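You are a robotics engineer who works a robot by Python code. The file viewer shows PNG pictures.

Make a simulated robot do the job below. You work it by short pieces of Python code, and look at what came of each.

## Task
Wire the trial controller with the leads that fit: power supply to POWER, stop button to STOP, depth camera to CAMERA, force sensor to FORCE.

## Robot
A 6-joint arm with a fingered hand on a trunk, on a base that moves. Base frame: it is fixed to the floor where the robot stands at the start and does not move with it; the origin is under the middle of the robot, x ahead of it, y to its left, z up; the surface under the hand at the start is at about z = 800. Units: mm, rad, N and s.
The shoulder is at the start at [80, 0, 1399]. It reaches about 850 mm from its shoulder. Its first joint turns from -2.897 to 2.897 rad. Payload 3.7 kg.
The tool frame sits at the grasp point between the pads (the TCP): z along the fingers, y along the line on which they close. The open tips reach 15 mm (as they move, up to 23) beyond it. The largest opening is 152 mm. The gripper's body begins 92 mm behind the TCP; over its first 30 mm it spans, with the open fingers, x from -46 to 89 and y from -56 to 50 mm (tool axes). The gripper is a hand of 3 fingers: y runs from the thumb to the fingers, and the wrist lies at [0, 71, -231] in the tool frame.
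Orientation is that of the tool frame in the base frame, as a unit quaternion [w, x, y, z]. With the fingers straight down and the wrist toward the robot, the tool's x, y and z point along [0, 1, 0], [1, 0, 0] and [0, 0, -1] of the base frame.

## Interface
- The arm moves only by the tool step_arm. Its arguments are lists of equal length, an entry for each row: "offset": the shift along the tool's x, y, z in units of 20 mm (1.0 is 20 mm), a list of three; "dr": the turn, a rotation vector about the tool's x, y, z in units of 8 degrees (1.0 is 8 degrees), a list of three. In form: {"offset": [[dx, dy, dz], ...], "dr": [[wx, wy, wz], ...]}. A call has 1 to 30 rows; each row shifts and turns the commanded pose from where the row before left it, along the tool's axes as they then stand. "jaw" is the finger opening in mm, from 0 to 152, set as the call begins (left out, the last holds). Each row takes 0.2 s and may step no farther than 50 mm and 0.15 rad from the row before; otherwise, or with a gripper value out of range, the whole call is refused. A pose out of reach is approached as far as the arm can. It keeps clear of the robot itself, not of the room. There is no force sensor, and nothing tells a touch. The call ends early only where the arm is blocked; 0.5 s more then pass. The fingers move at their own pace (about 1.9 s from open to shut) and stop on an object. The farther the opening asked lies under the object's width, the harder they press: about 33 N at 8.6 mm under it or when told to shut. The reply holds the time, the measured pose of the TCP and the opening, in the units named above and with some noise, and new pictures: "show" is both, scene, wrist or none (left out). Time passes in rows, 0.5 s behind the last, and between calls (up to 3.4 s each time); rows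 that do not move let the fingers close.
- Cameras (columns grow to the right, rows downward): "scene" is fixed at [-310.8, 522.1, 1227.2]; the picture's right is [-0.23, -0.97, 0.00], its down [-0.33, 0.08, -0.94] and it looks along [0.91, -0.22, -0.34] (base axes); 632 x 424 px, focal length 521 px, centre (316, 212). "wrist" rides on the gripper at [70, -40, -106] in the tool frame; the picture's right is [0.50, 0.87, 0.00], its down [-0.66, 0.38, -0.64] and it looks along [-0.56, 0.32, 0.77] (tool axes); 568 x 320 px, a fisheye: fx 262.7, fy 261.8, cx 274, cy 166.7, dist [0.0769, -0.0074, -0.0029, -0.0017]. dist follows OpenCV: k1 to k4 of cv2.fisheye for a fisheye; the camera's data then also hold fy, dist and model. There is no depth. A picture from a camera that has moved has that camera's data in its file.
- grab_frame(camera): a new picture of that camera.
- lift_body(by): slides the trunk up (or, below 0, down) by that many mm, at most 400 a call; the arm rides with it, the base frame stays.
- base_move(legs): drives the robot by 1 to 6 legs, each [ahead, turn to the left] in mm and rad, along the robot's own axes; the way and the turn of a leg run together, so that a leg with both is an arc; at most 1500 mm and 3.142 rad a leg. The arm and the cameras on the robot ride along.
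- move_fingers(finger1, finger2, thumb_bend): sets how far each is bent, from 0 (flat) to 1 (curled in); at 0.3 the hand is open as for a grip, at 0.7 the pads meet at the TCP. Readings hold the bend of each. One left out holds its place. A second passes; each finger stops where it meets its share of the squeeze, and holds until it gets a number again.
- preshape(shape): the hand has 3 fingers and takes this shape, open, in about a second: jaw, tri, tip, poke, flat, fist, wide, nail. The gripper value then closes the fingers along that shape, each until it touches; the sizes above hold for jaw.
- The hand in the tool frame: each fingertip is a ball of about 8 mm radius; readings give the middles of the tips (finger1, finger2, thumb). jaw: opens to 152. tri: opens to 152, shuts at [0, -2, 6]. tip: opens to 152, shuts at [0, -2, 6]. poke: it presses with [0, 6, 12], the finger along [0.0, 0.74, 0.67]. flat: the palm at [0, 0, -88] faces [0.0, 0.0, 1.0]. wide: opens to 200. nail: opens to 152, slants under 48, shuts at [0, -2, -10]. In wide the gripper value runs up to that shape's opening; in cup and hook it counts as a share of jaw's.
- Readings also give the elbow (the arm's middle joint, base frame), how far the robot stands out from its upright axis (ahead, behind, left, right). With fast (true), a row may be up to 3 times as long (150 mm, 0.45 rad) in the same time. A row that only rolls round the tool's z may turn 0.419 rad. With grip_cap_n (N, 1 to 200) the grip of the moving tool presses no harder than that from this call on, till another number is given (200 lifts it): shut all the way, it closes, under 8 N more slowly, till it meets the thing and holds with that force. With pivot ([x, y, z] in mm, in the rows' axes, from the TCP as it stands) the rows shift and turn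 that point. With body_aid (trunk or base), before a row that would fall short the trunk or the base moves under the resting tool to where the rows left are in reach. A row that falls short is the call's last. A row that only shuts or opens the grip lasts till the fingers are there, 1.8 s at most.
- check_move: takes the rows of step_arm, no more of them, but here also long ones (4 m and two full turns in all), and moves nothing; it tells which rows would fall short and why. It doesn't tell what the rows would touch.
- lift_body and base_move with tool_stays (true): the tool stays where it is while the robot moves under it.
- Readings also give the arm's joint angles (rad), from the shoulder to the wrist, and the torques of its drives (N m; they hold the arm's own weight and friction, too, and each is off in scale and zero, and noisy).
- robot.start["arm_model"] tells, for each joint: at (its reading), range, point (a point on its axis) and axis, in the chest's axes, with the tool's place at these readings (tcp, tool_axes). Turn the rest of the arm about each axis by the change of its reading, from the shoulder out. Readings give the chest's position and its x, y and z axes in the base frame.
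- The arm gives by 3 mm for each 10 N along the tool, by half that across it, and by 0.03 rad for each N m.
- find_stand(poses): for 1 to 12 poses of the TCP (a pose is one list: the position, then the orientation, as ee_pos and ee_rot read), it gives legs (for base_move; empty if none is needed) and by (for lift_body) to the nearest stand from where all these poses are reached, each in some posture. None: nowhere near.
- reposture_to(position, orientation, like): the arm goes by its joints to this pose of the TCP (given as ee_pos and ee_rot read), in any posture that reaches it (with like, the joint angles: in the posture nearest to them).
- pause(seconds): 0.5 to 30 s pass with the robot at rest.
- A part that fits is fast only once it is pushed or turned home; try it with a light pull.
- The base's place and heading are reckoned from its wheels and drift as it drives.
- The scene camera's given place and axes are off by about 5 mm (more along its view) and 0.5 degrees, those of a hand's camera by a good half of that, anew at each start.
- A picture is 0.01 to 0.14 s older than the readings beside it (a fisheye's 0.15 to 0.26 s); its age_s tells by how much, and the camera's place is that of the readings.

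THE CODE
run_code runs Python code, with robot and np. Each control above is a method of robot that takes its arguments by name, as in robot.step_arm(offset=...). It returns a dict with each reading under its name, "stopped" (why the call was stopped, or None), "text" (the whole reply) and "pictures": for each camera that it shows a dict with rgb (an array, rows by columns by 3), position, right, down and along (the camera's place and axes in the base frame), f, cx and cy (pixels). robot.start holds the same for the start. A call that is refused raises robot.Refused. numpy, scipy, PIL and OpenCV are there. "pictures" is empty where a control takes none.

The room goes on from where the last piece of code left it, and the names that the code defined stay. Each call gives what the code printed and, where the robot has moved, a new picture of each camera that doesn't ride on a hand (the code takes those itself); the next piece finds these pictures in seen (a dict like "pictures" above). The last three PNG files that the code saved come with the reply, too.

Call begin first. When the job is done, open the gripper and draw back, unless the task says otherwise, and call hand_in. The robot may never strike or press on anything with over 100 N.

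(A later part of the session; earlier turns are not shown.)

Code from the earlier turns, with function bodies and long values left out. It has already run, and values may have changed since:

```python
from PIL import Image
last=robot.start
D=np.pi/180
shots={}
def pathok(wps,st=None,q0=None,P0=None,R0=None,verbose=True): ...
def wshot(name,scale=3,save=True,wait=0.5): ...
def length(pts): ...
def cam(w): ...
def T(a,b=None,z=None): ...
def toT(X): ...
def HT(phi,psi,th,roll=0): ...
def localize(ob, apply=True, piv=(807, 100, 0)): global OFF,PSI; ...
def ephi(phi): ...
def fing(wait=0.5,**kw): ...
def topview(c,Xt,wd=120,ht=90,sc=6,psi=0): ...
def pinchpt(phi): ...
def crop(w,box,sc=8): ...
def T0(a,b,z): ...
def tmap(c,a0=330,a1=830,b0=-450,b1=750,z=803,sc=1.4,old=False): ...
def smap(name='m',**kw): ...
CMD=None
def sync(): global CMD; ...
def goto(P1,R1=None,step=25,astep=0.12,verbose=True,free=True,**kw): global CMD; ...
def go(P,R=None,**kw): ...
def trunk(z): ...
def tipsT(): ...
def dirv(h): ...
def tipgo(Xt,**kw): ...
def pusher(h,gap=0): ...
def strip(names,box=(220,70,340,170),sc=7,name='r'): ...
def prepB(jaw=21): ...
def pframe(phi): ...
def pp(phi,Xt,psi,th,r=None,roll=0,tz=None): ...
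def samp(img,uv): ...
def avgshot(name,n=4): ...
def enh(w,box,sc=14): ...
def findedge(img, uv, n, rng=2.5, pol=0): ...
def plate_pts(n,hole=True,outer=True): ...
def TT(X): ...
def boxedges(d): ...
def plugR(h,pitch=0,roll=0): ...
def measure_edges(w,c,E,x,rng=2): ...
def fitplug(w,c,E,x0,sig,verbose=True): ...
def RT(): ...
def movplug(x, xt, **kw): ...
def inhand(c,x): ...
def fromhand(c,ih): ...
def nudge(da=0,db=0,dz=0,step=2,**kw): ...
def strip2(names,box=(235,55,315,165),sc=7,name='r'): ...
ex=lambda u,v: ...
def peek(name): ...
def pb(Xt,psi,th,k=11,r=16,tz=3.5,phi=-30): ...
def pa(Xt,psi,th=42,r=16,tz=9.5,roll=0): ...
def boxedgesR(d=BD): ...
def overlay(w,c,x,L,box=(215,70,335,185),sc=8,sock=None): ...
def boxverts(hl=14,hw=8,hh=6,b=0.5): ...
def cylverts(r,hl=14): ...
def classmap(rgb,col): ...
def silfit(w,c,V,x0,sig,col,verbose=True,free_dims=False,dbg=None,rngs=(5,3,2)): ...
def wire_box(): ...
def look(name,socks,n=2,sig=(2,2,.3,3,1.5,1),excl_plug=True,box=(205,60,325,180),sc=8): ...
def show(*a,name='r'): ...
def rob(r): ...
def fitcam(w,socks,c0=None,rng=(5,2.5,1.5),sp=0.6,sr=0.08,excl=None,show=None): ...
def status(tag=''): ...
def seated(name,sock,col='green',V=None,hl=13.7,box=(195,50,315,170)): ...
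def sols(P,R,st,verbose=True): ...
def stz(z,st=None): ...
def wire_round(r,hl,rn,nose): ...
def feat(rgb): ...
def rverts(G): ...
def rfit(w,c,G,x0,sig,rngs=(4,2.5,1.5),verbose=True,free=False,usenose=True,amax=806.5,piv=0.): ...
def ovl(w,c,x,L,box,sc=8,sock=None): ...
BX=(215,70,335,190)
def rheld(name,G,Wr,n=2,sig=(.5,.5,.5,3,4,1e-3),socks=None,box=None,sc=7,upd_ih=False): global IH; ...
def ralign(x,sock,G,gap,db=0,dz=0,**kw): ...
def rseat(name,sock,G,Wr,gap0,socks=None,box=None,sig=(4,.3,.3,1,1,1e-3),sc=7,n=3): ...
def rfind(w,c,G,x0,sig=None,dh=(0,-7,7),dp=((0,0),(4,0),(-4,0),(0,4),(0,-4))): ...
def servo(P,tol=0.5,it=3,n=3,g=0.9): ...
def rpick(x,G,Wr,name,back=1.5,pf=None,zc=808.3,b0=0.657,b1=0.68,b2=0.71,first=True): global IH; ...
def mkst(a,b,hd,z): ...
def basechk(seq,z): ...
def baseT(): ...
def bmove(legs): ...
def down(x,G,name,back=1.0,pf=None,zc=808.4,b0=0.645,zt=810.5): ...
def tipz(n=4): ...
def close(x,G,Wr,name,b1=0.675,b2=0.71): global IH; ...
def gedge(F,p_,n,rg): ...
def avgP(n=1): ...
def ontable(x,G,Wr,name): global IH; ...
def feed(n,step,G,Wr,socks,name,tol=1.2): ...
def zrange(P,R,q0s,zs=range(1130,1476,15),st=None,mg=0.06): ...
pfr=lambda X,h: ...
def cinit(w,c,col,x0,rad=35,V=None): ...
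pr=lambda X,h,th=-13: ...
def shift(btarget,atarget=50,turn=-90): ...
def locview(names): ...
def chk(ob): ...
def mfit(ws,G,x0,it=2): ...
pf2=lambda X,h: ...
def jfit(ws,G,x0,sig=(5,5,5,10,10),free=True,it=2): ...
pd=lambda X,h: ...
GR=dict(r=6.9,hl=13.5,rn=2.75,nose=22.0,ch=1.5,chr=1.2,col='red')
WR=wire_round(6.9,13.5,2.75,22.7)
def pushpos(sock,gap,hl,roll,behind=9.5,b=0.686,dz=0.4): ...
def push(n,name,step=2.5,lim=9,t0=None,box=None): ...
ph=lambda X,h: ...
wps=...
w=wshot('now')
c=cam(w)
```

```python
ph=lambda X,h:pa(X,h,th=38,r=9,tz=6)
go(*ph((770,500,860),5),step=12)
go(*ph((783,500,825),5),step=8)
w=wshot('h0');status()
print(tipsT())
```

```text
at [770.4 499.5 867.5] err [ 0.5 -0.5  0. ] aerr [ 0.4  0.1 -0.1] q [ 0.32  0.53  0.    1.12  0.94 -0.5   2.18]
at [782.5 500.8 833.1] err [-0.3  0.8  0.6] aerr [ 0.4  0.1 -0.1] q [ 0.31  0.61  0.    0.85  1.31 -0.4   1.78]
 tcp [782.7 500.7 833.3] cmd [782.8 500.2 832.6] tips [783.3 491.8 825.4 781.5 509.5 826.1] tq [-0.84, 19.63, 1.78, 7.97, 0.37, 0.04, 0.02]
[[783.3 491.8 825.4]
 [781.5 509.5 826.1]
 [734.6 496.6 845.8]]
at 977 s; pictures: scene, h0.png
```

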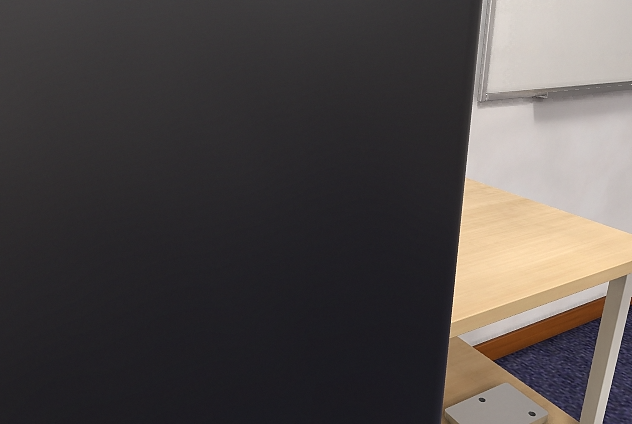

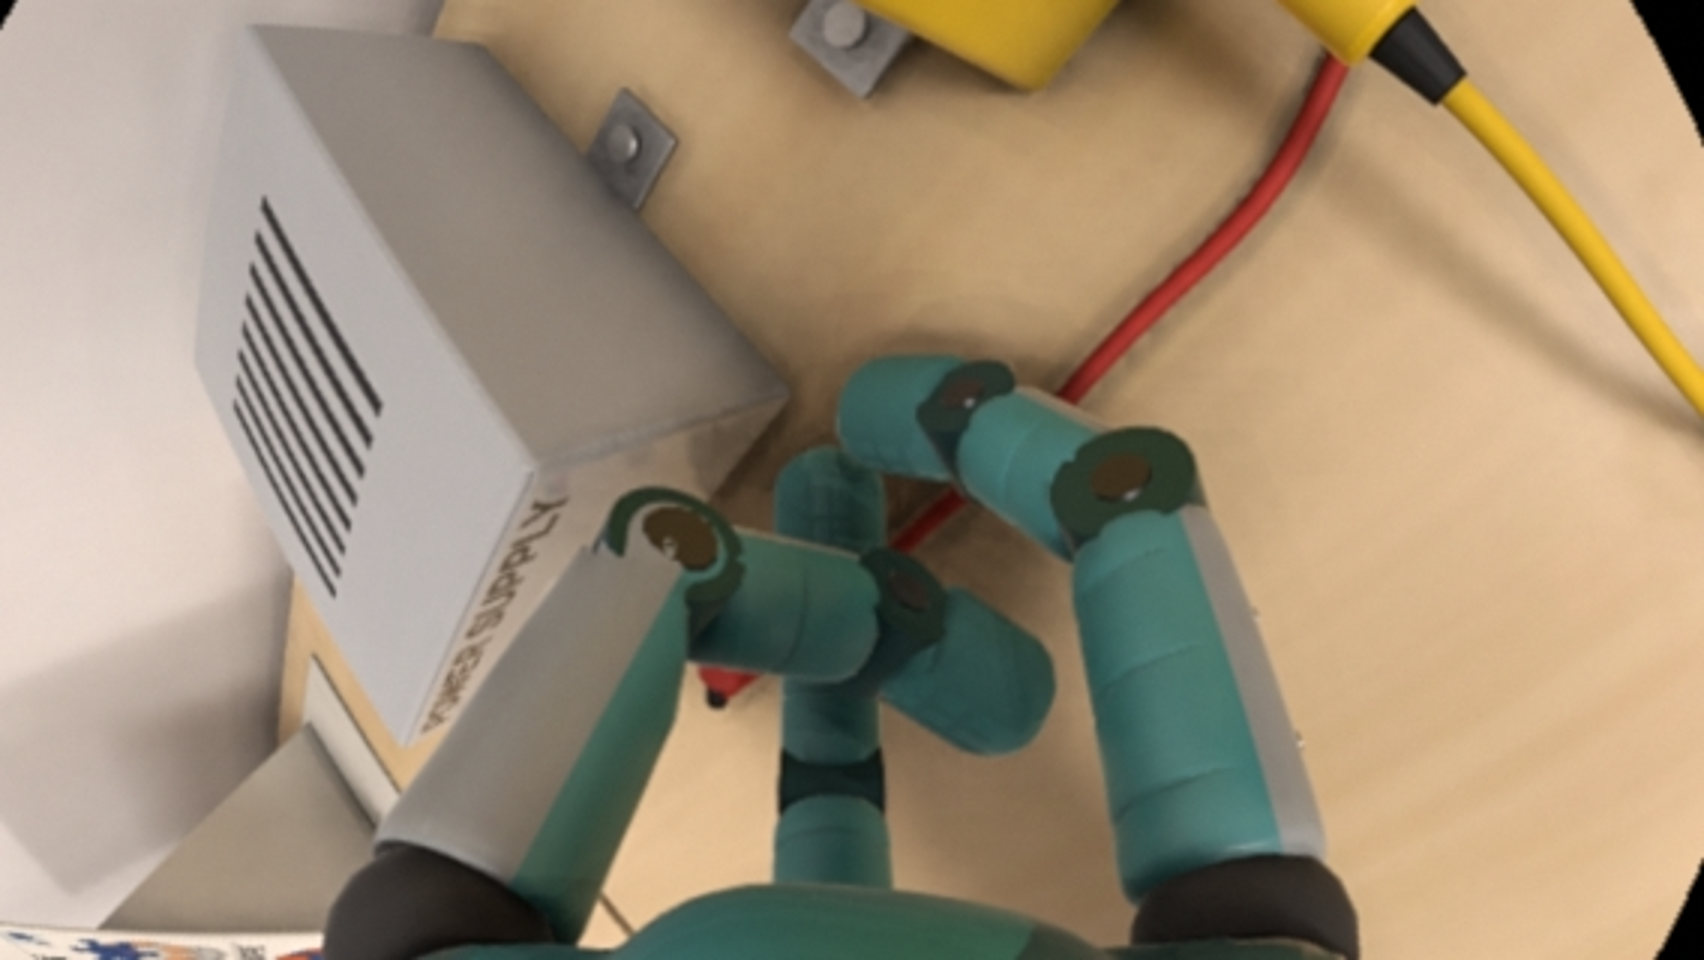

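```python
nudge(dz=-10,step=4);status()
nudge(dz=-4.8,step=2);status()
CMDoff=CMD[0]-ph((783,500,810.6),5)[0];print(CMDoff)
P,R=ph((740,518,810.6),9);go(P+CMDoff,R,step=8,free=False);status()
P,R=ph((700,535,810.6),12);go(P+CMDoff,R,step=8,free=False);status()
w=wshot('h1');c=cam(w)
tmap(c,450,830,250,720,803,2).save('map.png')
```

```text
tcp [782.2 500.6 821.5] cmd [782.8 500.2 822.6] tips [782.8 491.7 813.6 781.1 509.4 814.3] tq [-0.64, 19.85, 1.49, 7.77, 0.38, -0.06, -0.04]
 tcp [781.9 500.5 817.8] cmd [782.8 500.2 817.8] tips [782.5 491.7 809.9 780.7 509.4 810.6] tq [-0.46, 19.54, 1.75, 7.26, 0.42, -0.14, -0.06]
[-0.13  0.18 -0.25]
at [740.2 518.  817.8] err [ 0.4 -0.2 -0. ] aerr [ 0.2 -0.1 -0.2] q [ 0.33  0.44  0.    1.09  1.21 -0.5   1.88]
 tcp [740.2 518.  817.8] cmd [739.8 518.2 817.8] tips [741.5 507.4 809.5 738.4 526.7 810.5] tq [-0.58, 15.81, 1.21, 7.04, 0.31, -0.08, 0.11]
at [701.  535.  816.8] err [ 1.2 -0.1 -1. ] aerr [-0.1 -0.1  0. ] q [ 0.35  0.31  0.    1.3   1.14 -0.6   1.96]
 tcp [701.  535.  816.8] cmd [699.8 535.2 817.8] tips [702.6 525.8 808.9 698.8 543.6 809.5] tq [-0.37, 15.38, 1.27, 7.35, 0.46, 0.14, -0.08]
at 983 s; pictures: scene, h1.png, map.png
```

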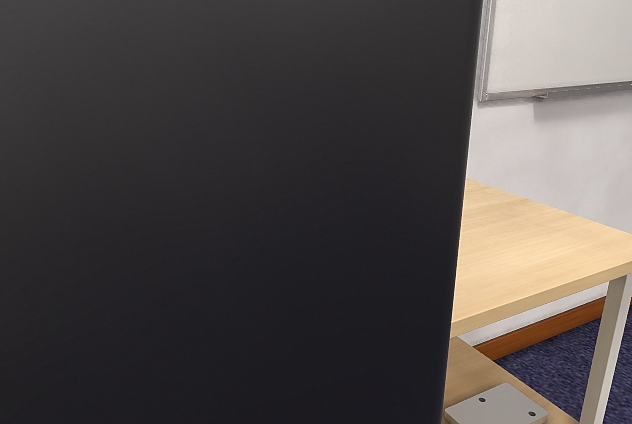

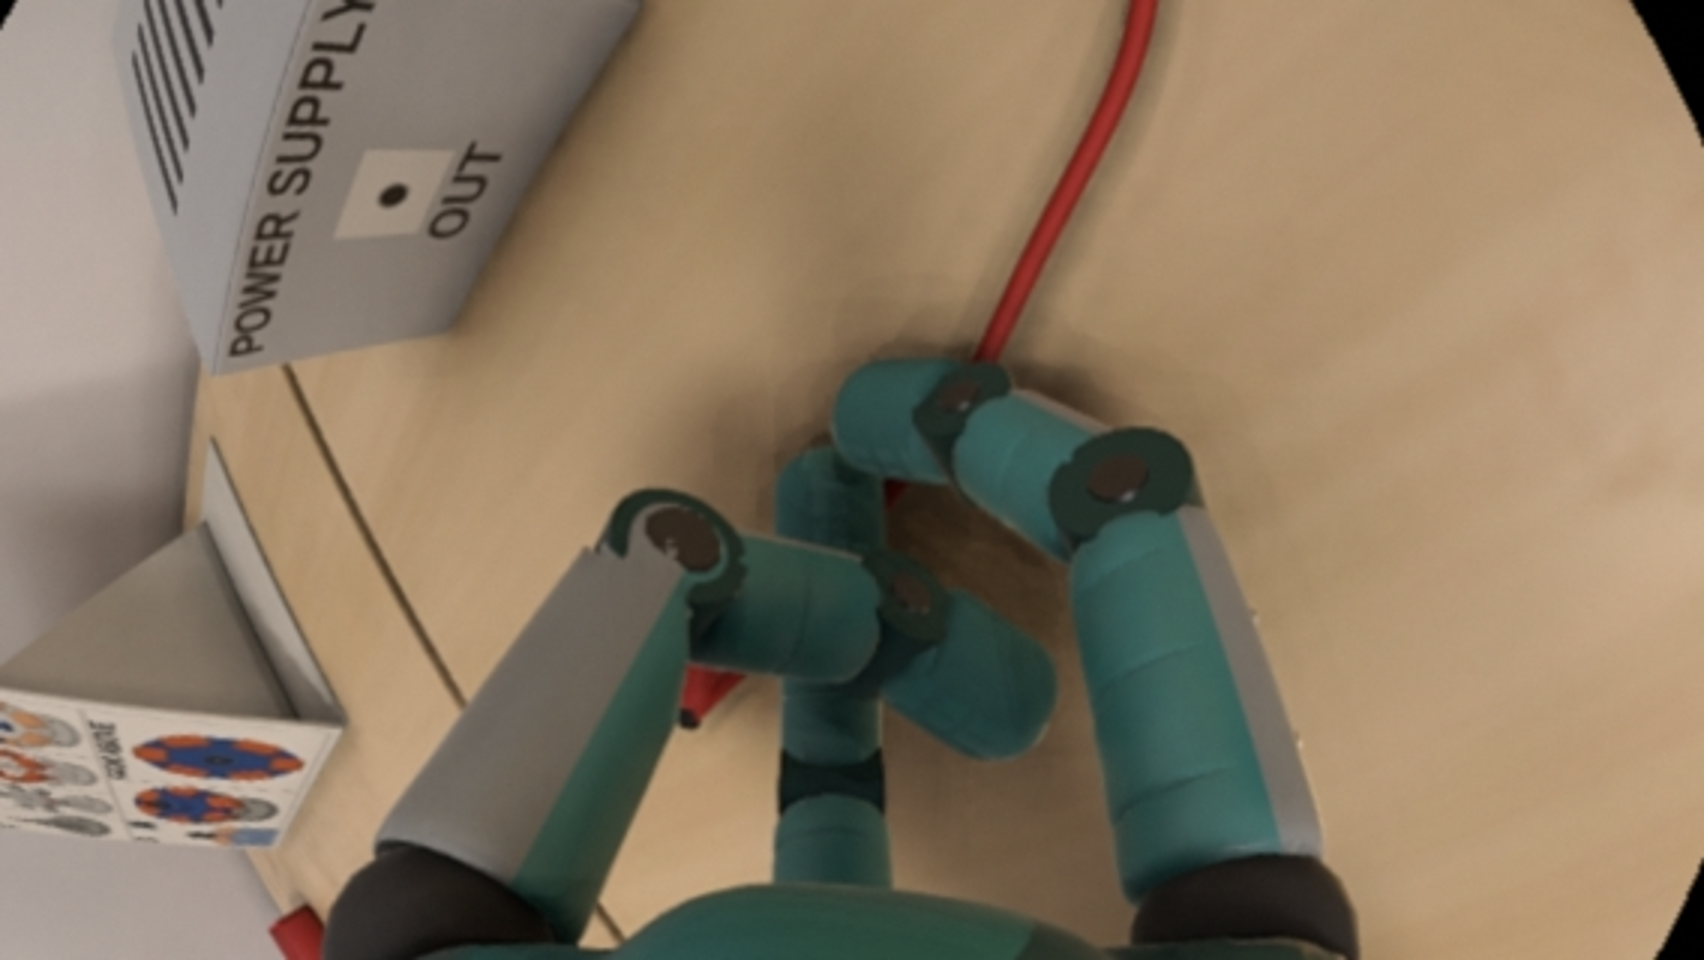

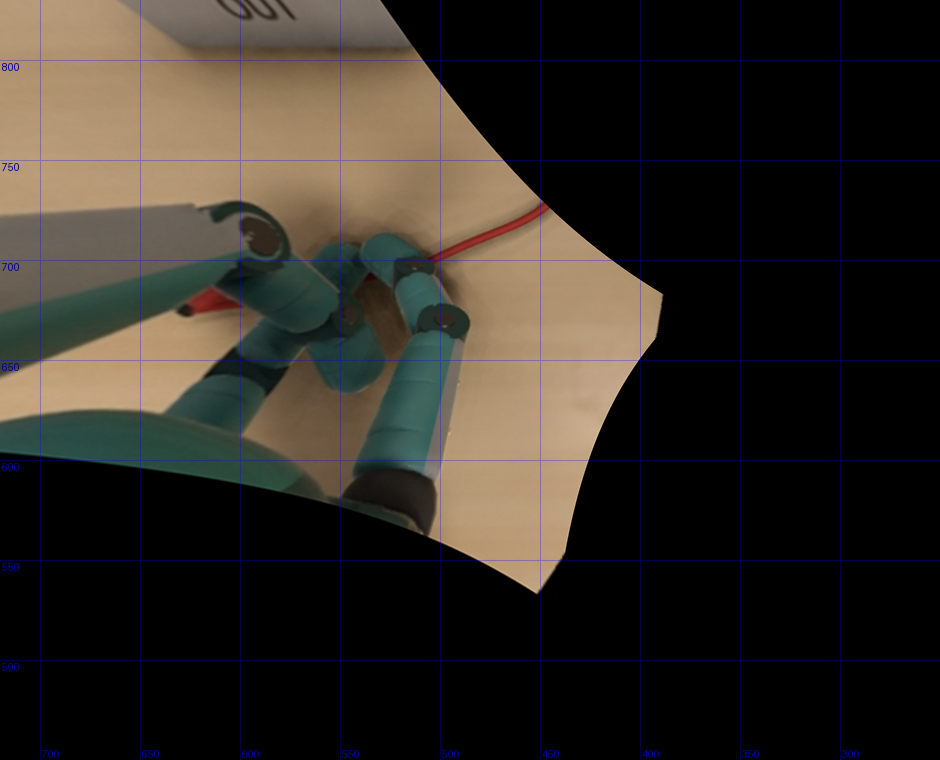

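```python
wps=[ph((650,545,810.8),-5),ph((600,555,810.8),-25),ph((560,560,810.8),-40)]
pathok(wps)
for P,R in wps:
    go(P+CMDoff,R,step=8,free=False);status()
w=wshot('h2');c=cam(w)
tmap(c,450,830,300,770,803,2).save('map.png')
```

```text
q [ 0.2   0.09  0.    1.6   0.32 -0.35  2.81] worst 0.0 margin 0.19 jump 0.31 elbow [194. 614. 960.] min 960
  q [ 0.24 -0.08  0.    1.74  0.2  -0.26  3.  ] worst 55.9 margin 0.0 jump 0.31 elbow [137. 625. 954.] min 954
  q [ 0.3  -0.22  0.    1.82  0.27 -0.15  3.  ] worst 99.2 margin 0.0 jump 0.31 elbow [ 90. 639. 956.] min 954
at [649.5 545.6 817.7] err [-0.3  0.4 -0.3] aerr [ 0.1 -0.2 -0.2] q [ 0.2   0.09  0.    1.61  0.31 -0.35  2.82]
 tcp [649.5 545.6 817.7] cmd [649.8 545.2 818. ] tips [648.3 536.4 809.8 649.9 554.5 810.4] tq [-0.85, 11.74, 1.58, 7.73, 0.07, 0.63, 0.01]
  q [ 0.24 -0.08  0.    1.74  0.2  -0.26  3.  ] worst 55.9 margin 0.0 jump 0.18 elbow [137. 625. 954.] min 954
Traceback (most recent call last):
  File "code191", line 4, in <module>
    go(P+CMDoff,R,step=8,free=False);status()
    ~~^^^^^^^^^^^^^^^^^^^^^^^^^^^^^^
  File "code34", line 27, in go
    pathok([(P,R)]); raise RuntimeError('not ok')
                     ^^^^^^^^^^^^^^^^^^^^^^^^^^^^
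RuntimeError: not ok
at 985 s; pictures: scene
```

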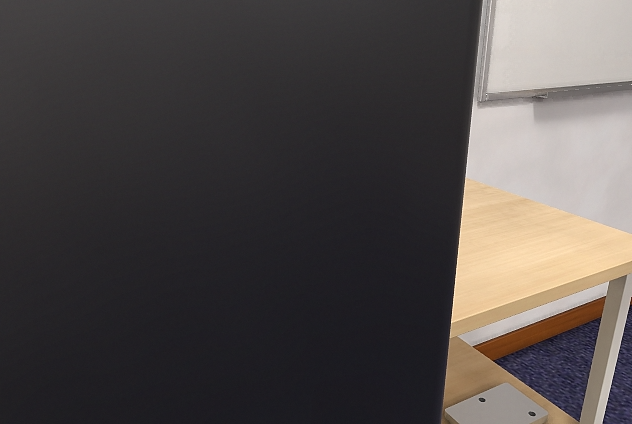

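```python
w=wshot('h2');c=cam(w)
tmap(c,450,830,300,770,803,2).save('map.png')
for h in [0,10,20]:
    print(h);pathok([ph((600,535,810.8),h),ph((550,520,810.8),h)])
```

```text
0
  q [ 0.33 -0.03  0.    1.74  0.75 -0.48  2.38] worst 0.1 margin 0.35 jump 0.17 elbow [152. 619. 955.] min 955
  q [ 0.45 -0.15  0.    1.86  0.91 -0.57  2.22] worst 0.1 margin 0.35 jump 0.17 elbow [114. 634. 954.] min 954
10
  q [ 0.44  0.01  0.    1.69  1.06 -0.69  2.06] worst 0.1 margin 0.48 jump 0.3 elbow [165. 610. 956.] min 956
  q [ 0.56 -0.09  0.    1.81  1.13 -0.81  1.99] worst 0.1 margin 0.48 jump 0.3 elbow [131. 625. 954.] min 954
20
  q [ 0.52  0.08  0.    1.61  1.2  -0.92  1.9 ] worst 0.0 margin 0.46 jump 0.28 elbow [184. 596. 960.] min 958
  q [ 0.65 -0.02  0.    1.73  1.24 -1.04  1.86] worst 0.0 margin 0.46 jump 0.28 elbow [152. 610. 955.] min 955
at 986 s; pictures: scene, h2.png, map.png
```

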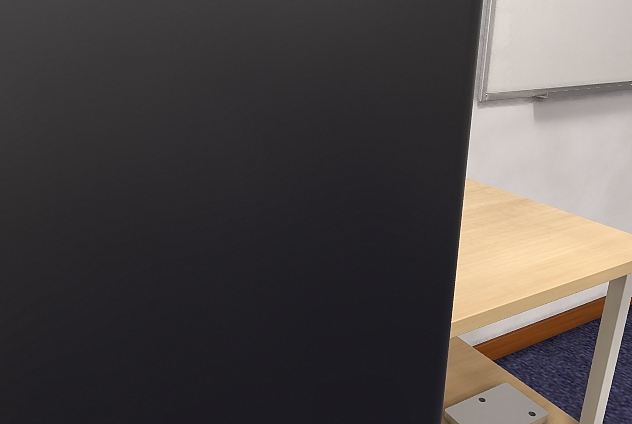

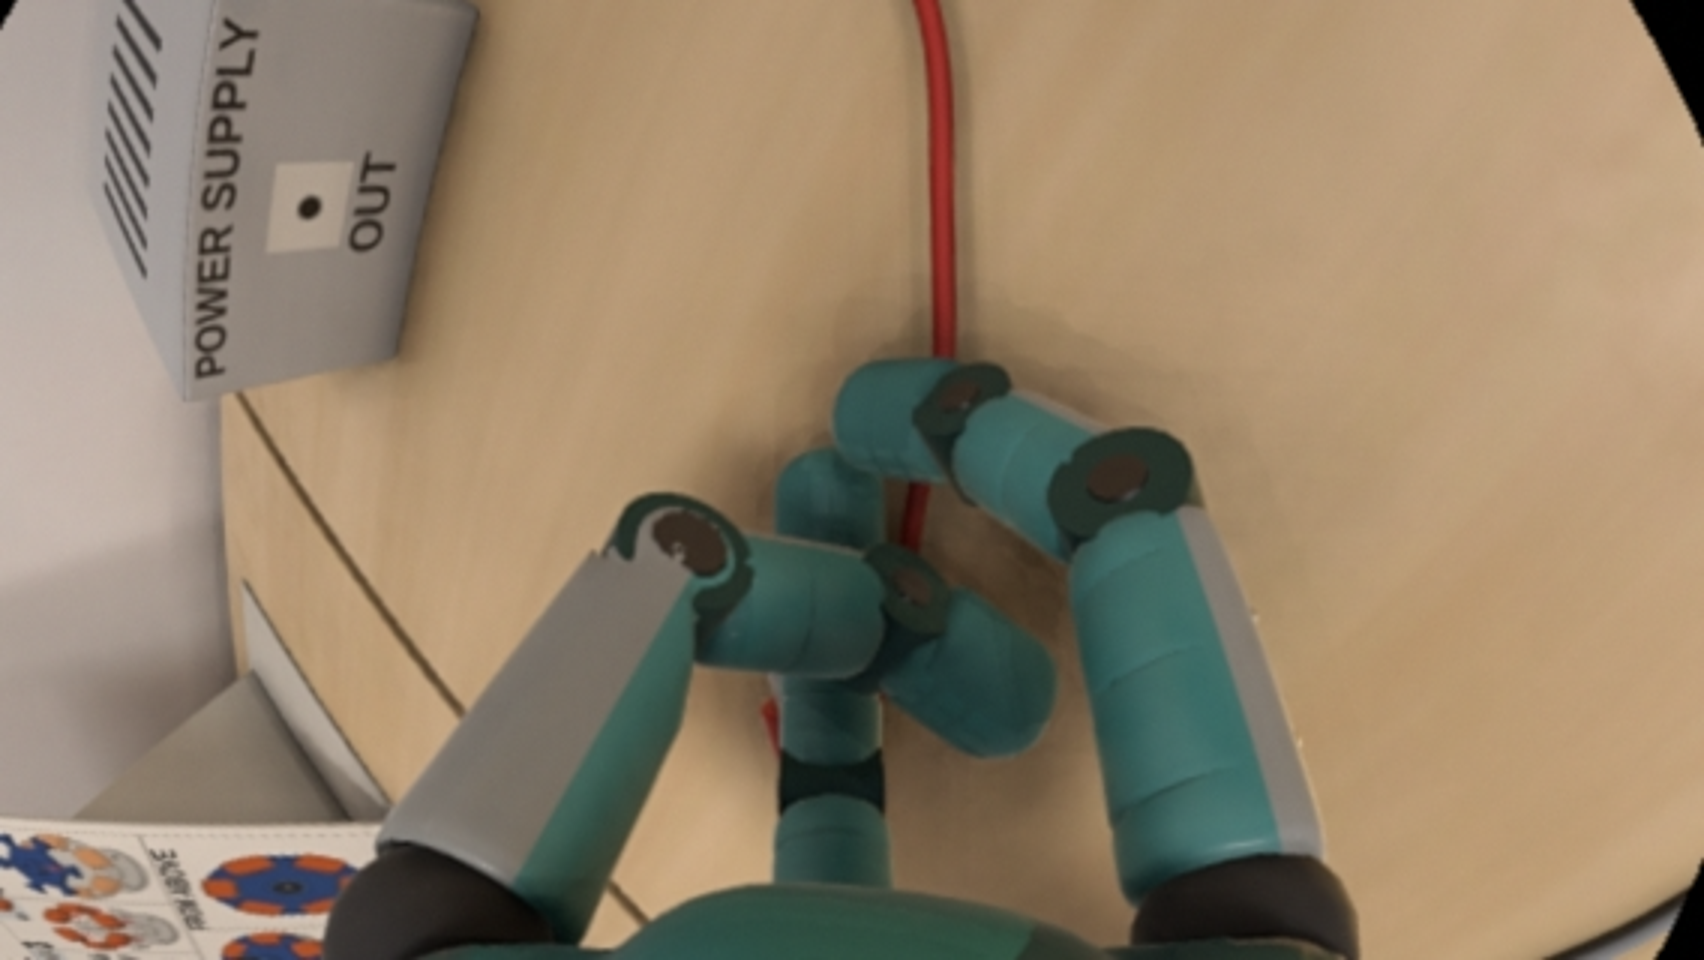

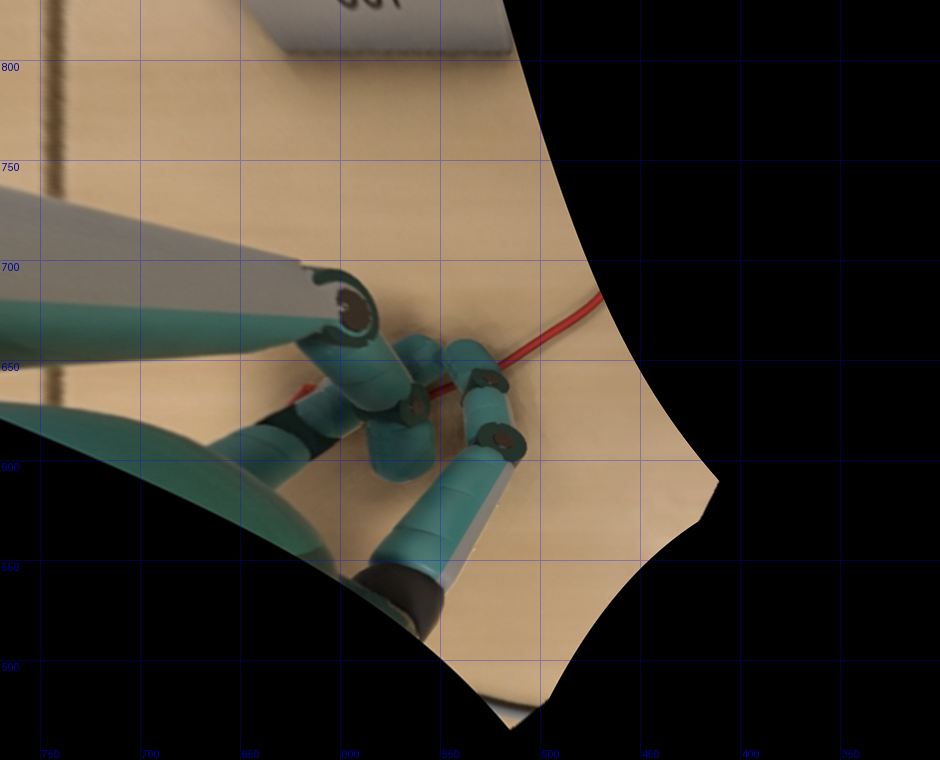

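```python
for P,R in [ph((600,530,810.8),3),ph((550,510,810.8),5)]:
    go(P+CMDoff,R,step=8,free=False);status()
nudge(da=4,dz=3);nudge(dz=30,step=8)
go(*pa((520,560,930),15,th=35,roll=5),step=15)
w=wshot('h3');c=cam(w)
tmap(c,400,830,250,770,803,2).save('map.png')
```

```text
at [598.9 531.2 818.8] err [-0.8  1.   0.8] aerr [ 0.2 -0.  -0.2] q [ 0.38 -0.02  0.    1.73  0.89 -0.55  2.24]
 tcp [598.9 531.2 818.8] cmd [599.8 530.2 818. ] tips [598.6 523.8 811.1 598.1 540.1 811.5] tq [-1.27, 7.85, 1.36, 7.8, 0.34, 0.28, 0.04]
at [550.1 510.1 816.8] err [ 0.3 -0.1 -1.2] aerr [ 0.2 -0.3 -0.1] q [ 0.55 -0.12  0.    1.83  1.07 -0.71  2.05]
 tcp [550.1 510.1 816.8] cmd [549.8 510.2 818. ] tips [550.1 502.7 809.1 549.6 517.  809.4] tq [-0.65, 6.21, 1.35, 7.31, 0.33, 0.06, 0.04]
at [522.  558.5 941.6] err [ 0.7 -0.8 -0.7] aerr [ 0.  -0.3 -0.2] q [ 0.56 -0.04  0.    2.28  0.87 -1.21  2.56]
at 995 s; pictures: scene, h3.png, map.png
```

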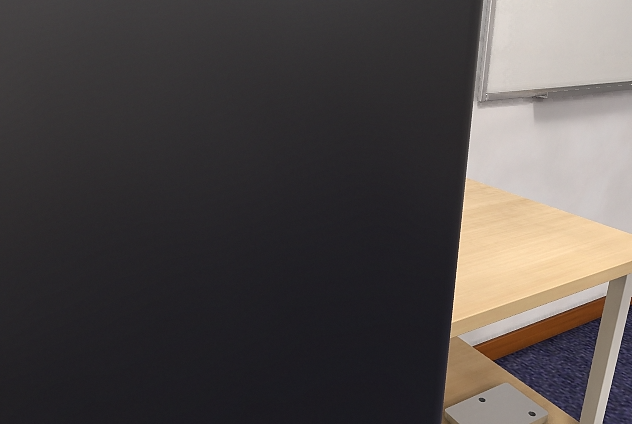

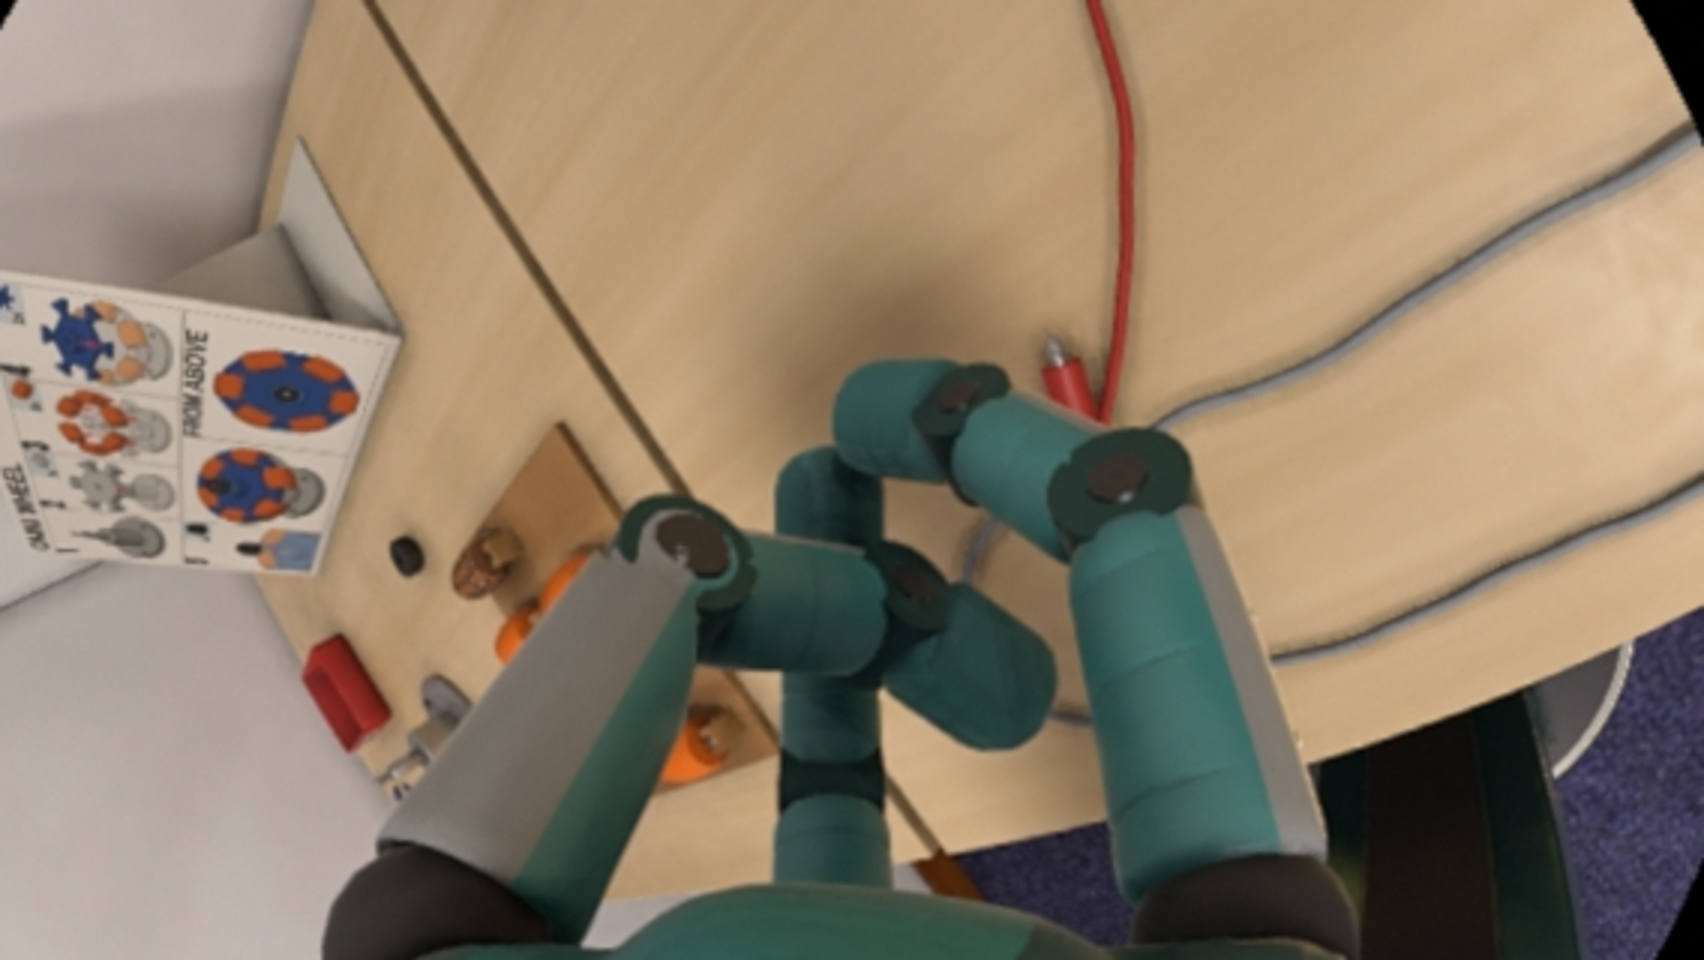

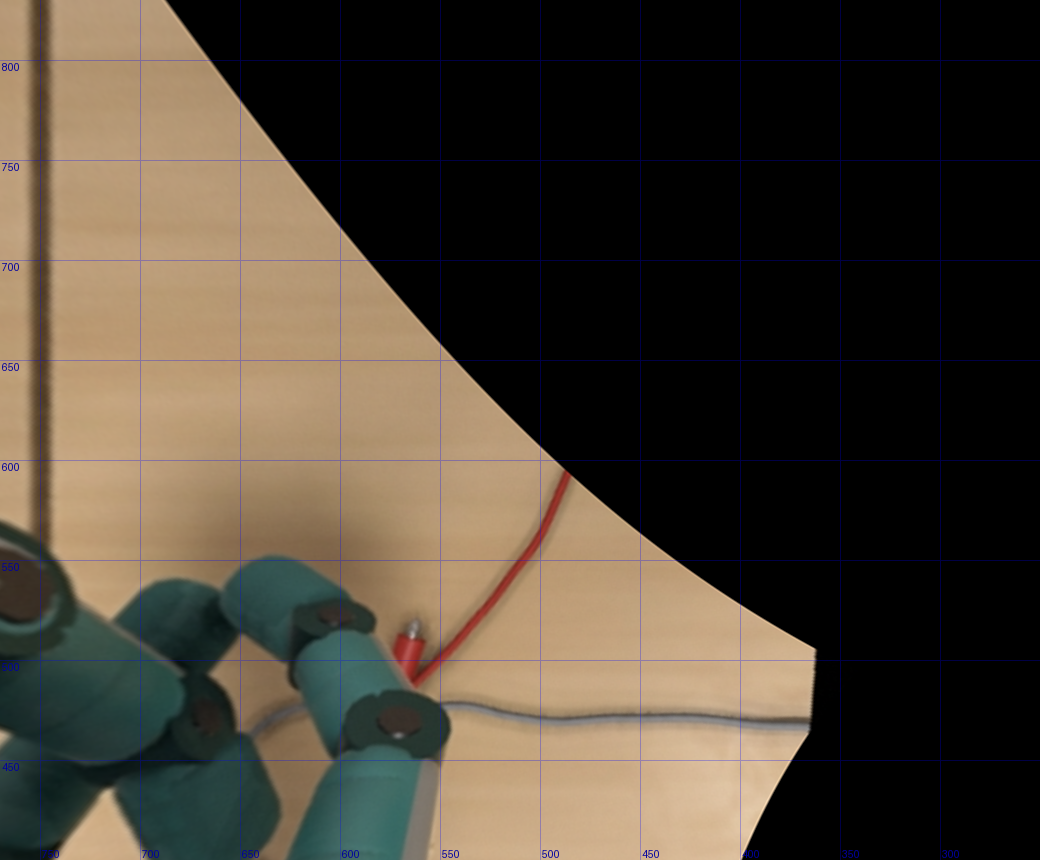

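```python
print(last['bend'],last['fingertips'])
fing(finger1=0.655,finger2=0.655,wait=0)
TH={}
for b in [0.95,0.9,0.86,0.83,0.8,0.77]:
    r=fing(thumb_bend=b,wait=0);TH[b]=np.array(r['fingertips'][2])
    w=wshot('th%d'%(b*100),save=False,wait=0.5)
    d=TH[b]-[0,8,9.5];print(b,'fwd,up rel pinch (th42)',round(d[1]*np.cos(42*D)+d[2]*np.sin(42*D),1),round(d[1]*np.sin(42*D)-d[2]*np.cos(42*D),1))
im=np.vstack([np.hstack([shots['th%d'%k]['rgb'][80:280,180:420] for k in row]) for row in [(95,90,86),(83,80,77)]])
Image.fromarray(im).resize((im.shape[1]*2,im.shape[0]*2),Image.BICUBIC).save('r.png')
fing(thumb_bend=1.0)
```

```text
[0.7, 0.69, 1.0] [[8.5, 4.9, 5.4], [-8.6, 5.2, 6.1], [-0.4, 28.6, -41.6]]
bend [0.65, 0.65, 1.0] tips [[15.9, 9.1, 7.6], [-14.6, 9.0, 6.5], [-0.5, 30.4, -39.5]] r [18.32 17.15 30.4 ]
bend [0.65, 0.65, 0.97] tips [[15.9, 9.1, 7.6], [-14.6, 9.0, 6.5], [0.4, 28.3, -30.4]] r [18.32 17.15 28.3 ]
0.95 fwd,up rel pinch (th42) -11.6 43.2
bend [0.65, 0.65, 0.92] tips [[15.9, 9.1, 7.6], [-14.6, 9.0, 6.5], [0.7, 22.3, -20.7]] r [18.32 17.15 22.31]
0.9 fwd,up rel pinch (th42) -9.6 32.0
bend [0.65, 0.65, 0.88] tips [[15.9, 9.1, 7.6], [-14.6, 9.0, 6.5], [0.2, 18.4, -18.8]] r [18.32 17.15 18.4 ]
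0.86 fwd,up rel pinch (th42) -11.2 28.0
bend [0.65, 0.65, 0.87] tips [[15.9, 9.1, 7.6], [-14.6, 9.0, 6.5], [0.3, 16.3, -17.9]] r [18.32 17.15 16.3 ]
0.83 fwd,up rel pinch (th42) -12.2 25.9
bend [0.65, 0.65, 0.84] tips [[15.9, 9.1, 7.6], [-14.6, 9.0, 6.5], [0.0, 12.0, -14.4]] r [18.32 17.15 12.  ]
0.8 fwd,up rel pinch (th42) -13.0 20.4
bend [0.65, 0.65, 0.81] tips [[15.9, 9.1, 7.6], [-14.6, 9.0, 6.5], [0.2, 8.2, -10.3]] r [18.32 17.15  8.2 ]
0.77 fwd,up rel pinch (th42) -13.1 14.8
bend [0.65, 0.65, 1.0] tips [[15.9, 9.1, 7.6], [-14.6, 9.0, 6.5], [0.0, 29.1, -41.1]] r [18.32 17.15 29.1 ]
at 1007 s; pictures: scene, r.png
```

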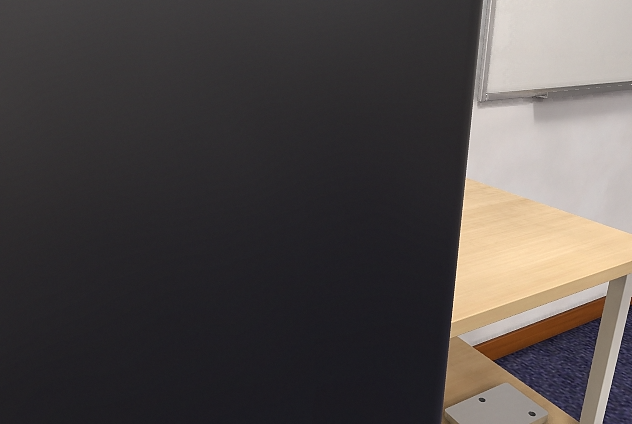

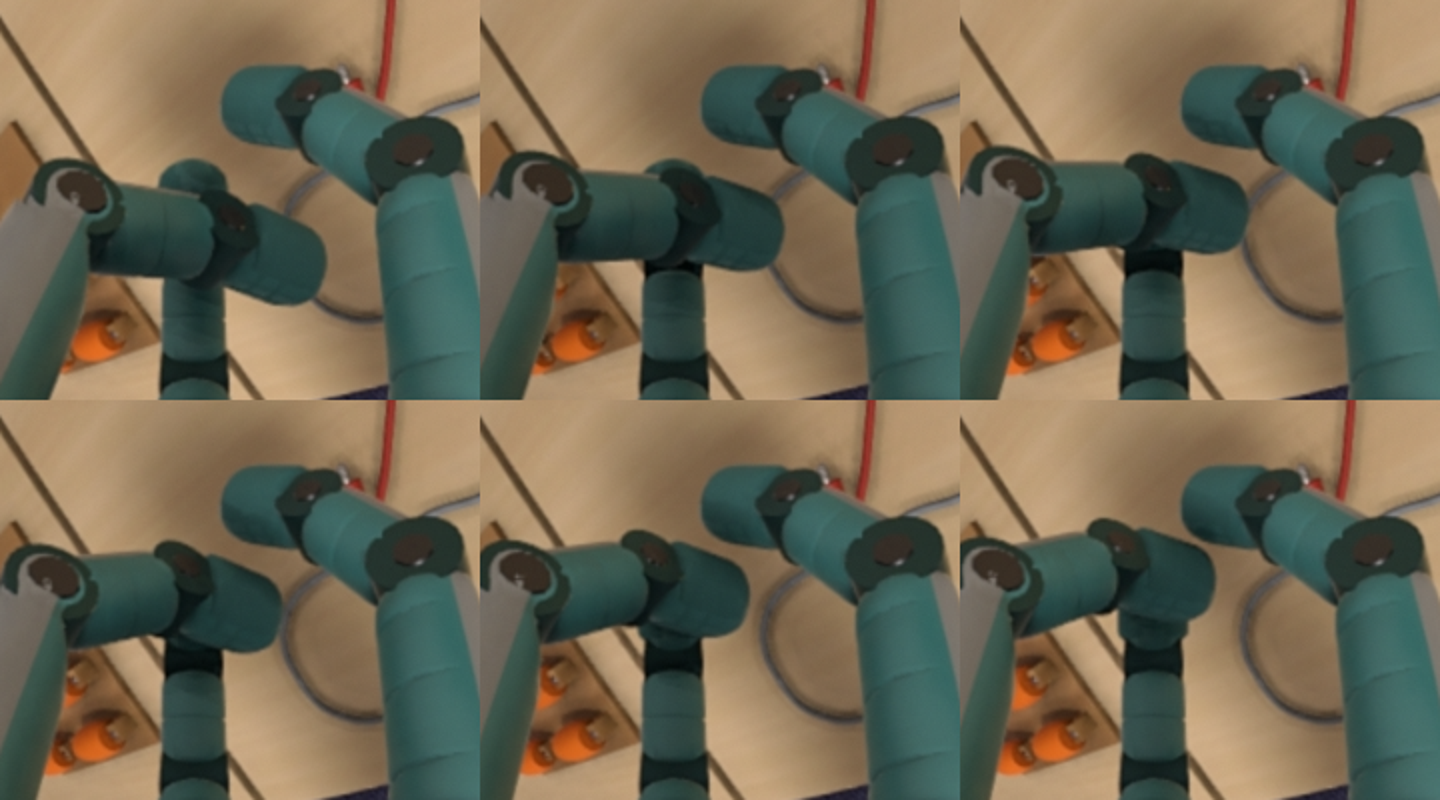

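```python
fing(finger1=0.5,finger2=0.62,wait=0)
go(*pa((600,470,990),15,th=35,roll=5),step=15)
w=wshot('h4');c=cam(w)
tmap(c,350,830,100,720,803,1.6).save('map.png')
```

```text
bend [0.5, 0.62, 1.0] tips [[38.9, 22.8, 6.9], [-20.3, 12.2, 6.3], [0.5, 29.6, -39.9]] r [45.09 23.68 29.6 ]
at [ 599.3  468.3 1001.8] err [-2.  -1.  -0.5] aerr [ 0.3  0.1 -0. ] q [ 0.66  0.37  0.    1.99  0.92 -1.35  2.62]
at 1010 s; pictures: scene, h4.png, map.png
```

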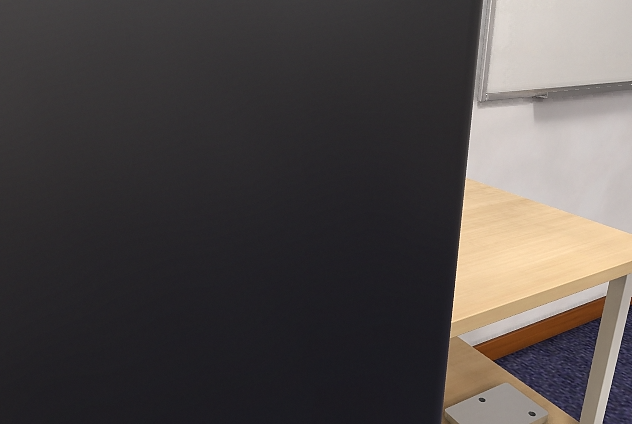

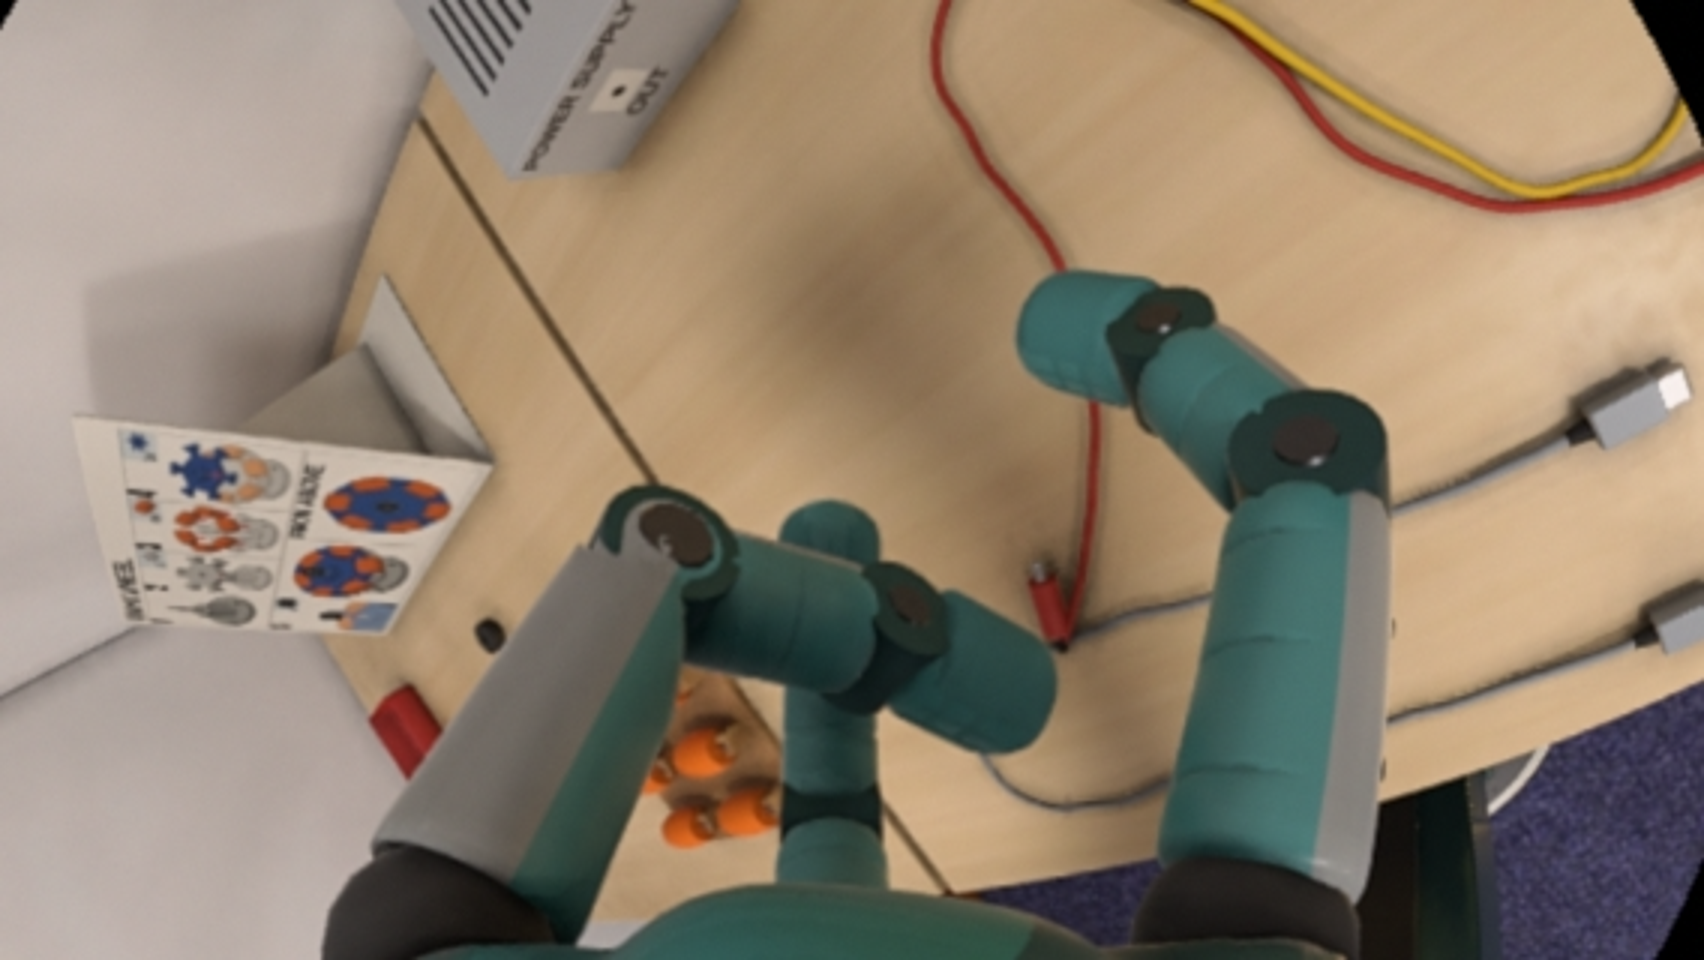

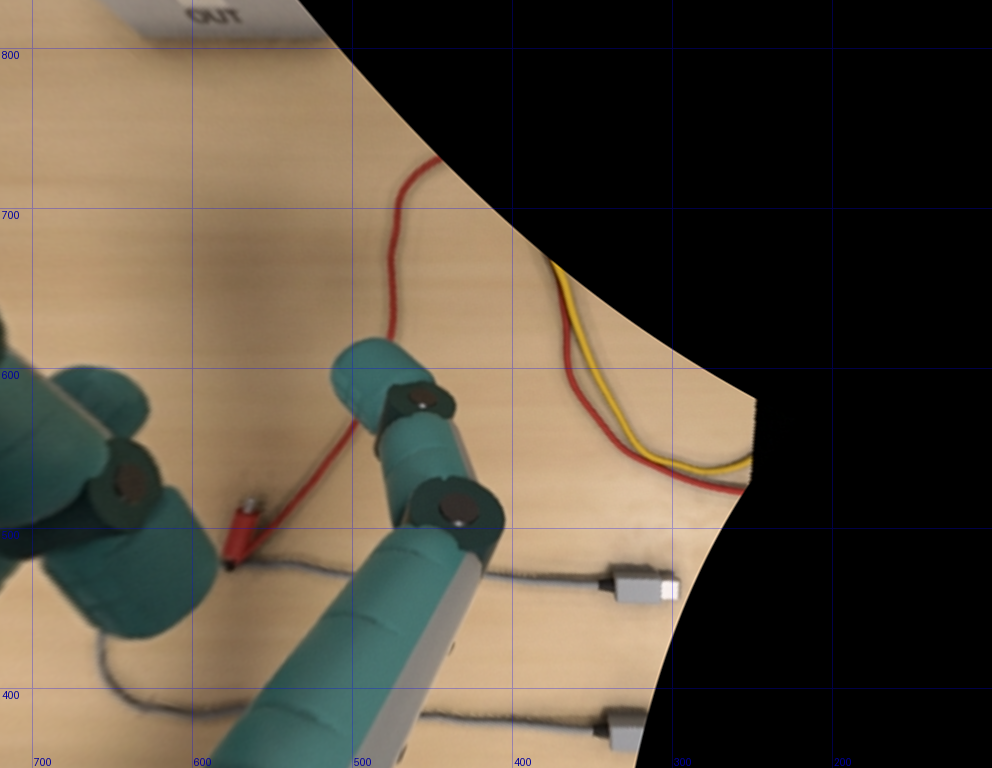

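```python
x=cinit(w,c,'red',[497,568,807.7,-15,0,0]);print(x)
for h in [-15,-5,5,20,40,60]:
    P,R=pa((497,567,809),h);z=zrange(P,R,[last['joint angles']]);print(h,[k for k,q in z][:1],[k for k,q in z][-1:],z[-1][1] if z else None)
fing(finger1=0.58,finger2=0.58,wait=0)
go(*pa((500,567,900),5),step=15)
go(*pa((495,567,835),5),step=10)
w=avgshot('a0',3);c=cam(w);x=rfind(w,c,GR,x)
w['ov']=ovl(w,c,x,WR,BX,7);w['pl']=enh(w,BX,7);show(('a0','pl'),('a0','ov'))
tmap(c,440,600,480,640,805,5).save('map.png')
```

```text
[497.  565.  807.7  -8.    0.    0. ]
-15 [1340] [1475] [ 0.04 -0.16  0.    1.07  0.43  0.55  2.8 ]
-5 [1235] [1460] [ 0.26 -0.2   0.    1.19  2.77 -0.47  0.31]
5 [1250] [1475] [ 0.46 -0.12  0.    1.04  2.25 -0.71  0.68]
20 [1250] [1475] [ 0.65 -0.01  0.    0.92  1.83 -1.03  0.88]
40 [1250] [1460] [ 0.75  0.18  0.    0.74  1.53 -1.39  0.94]
60 [1235] [1415] [ 0.74  0.34  0.    0.72  1.34 -1.68  1.03]
bend [0.57, 0.57, 1.0] tips [[28.1, 17.1, 7.1], [-28.3, 16.7, 6.8], [0.5, 29.6, -39.9]] r [32.89 32.86 29.6 ]
at [498.5 566.6 913.1] err [-1.1 -0.4  0.7] aerr [-0.3 -0.   0. ] q [ 0.46 -0.31  0.    2.31  0.81 -0.77  2.41]
at [492.8 567.7 846.4] err [-1.8  0.8 -1. ] aerr [-0.2  0.   0.1] q [ 0.46 -0.36  0.    2.09  1.08 -0.62  2.06]
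rfit [496.66 565.57 807.7  -16.6   -0.    -0.  ] n 67 15 mad 0.23 
score 71
at 1016 s; pictures: scene, r.png, map.png
```

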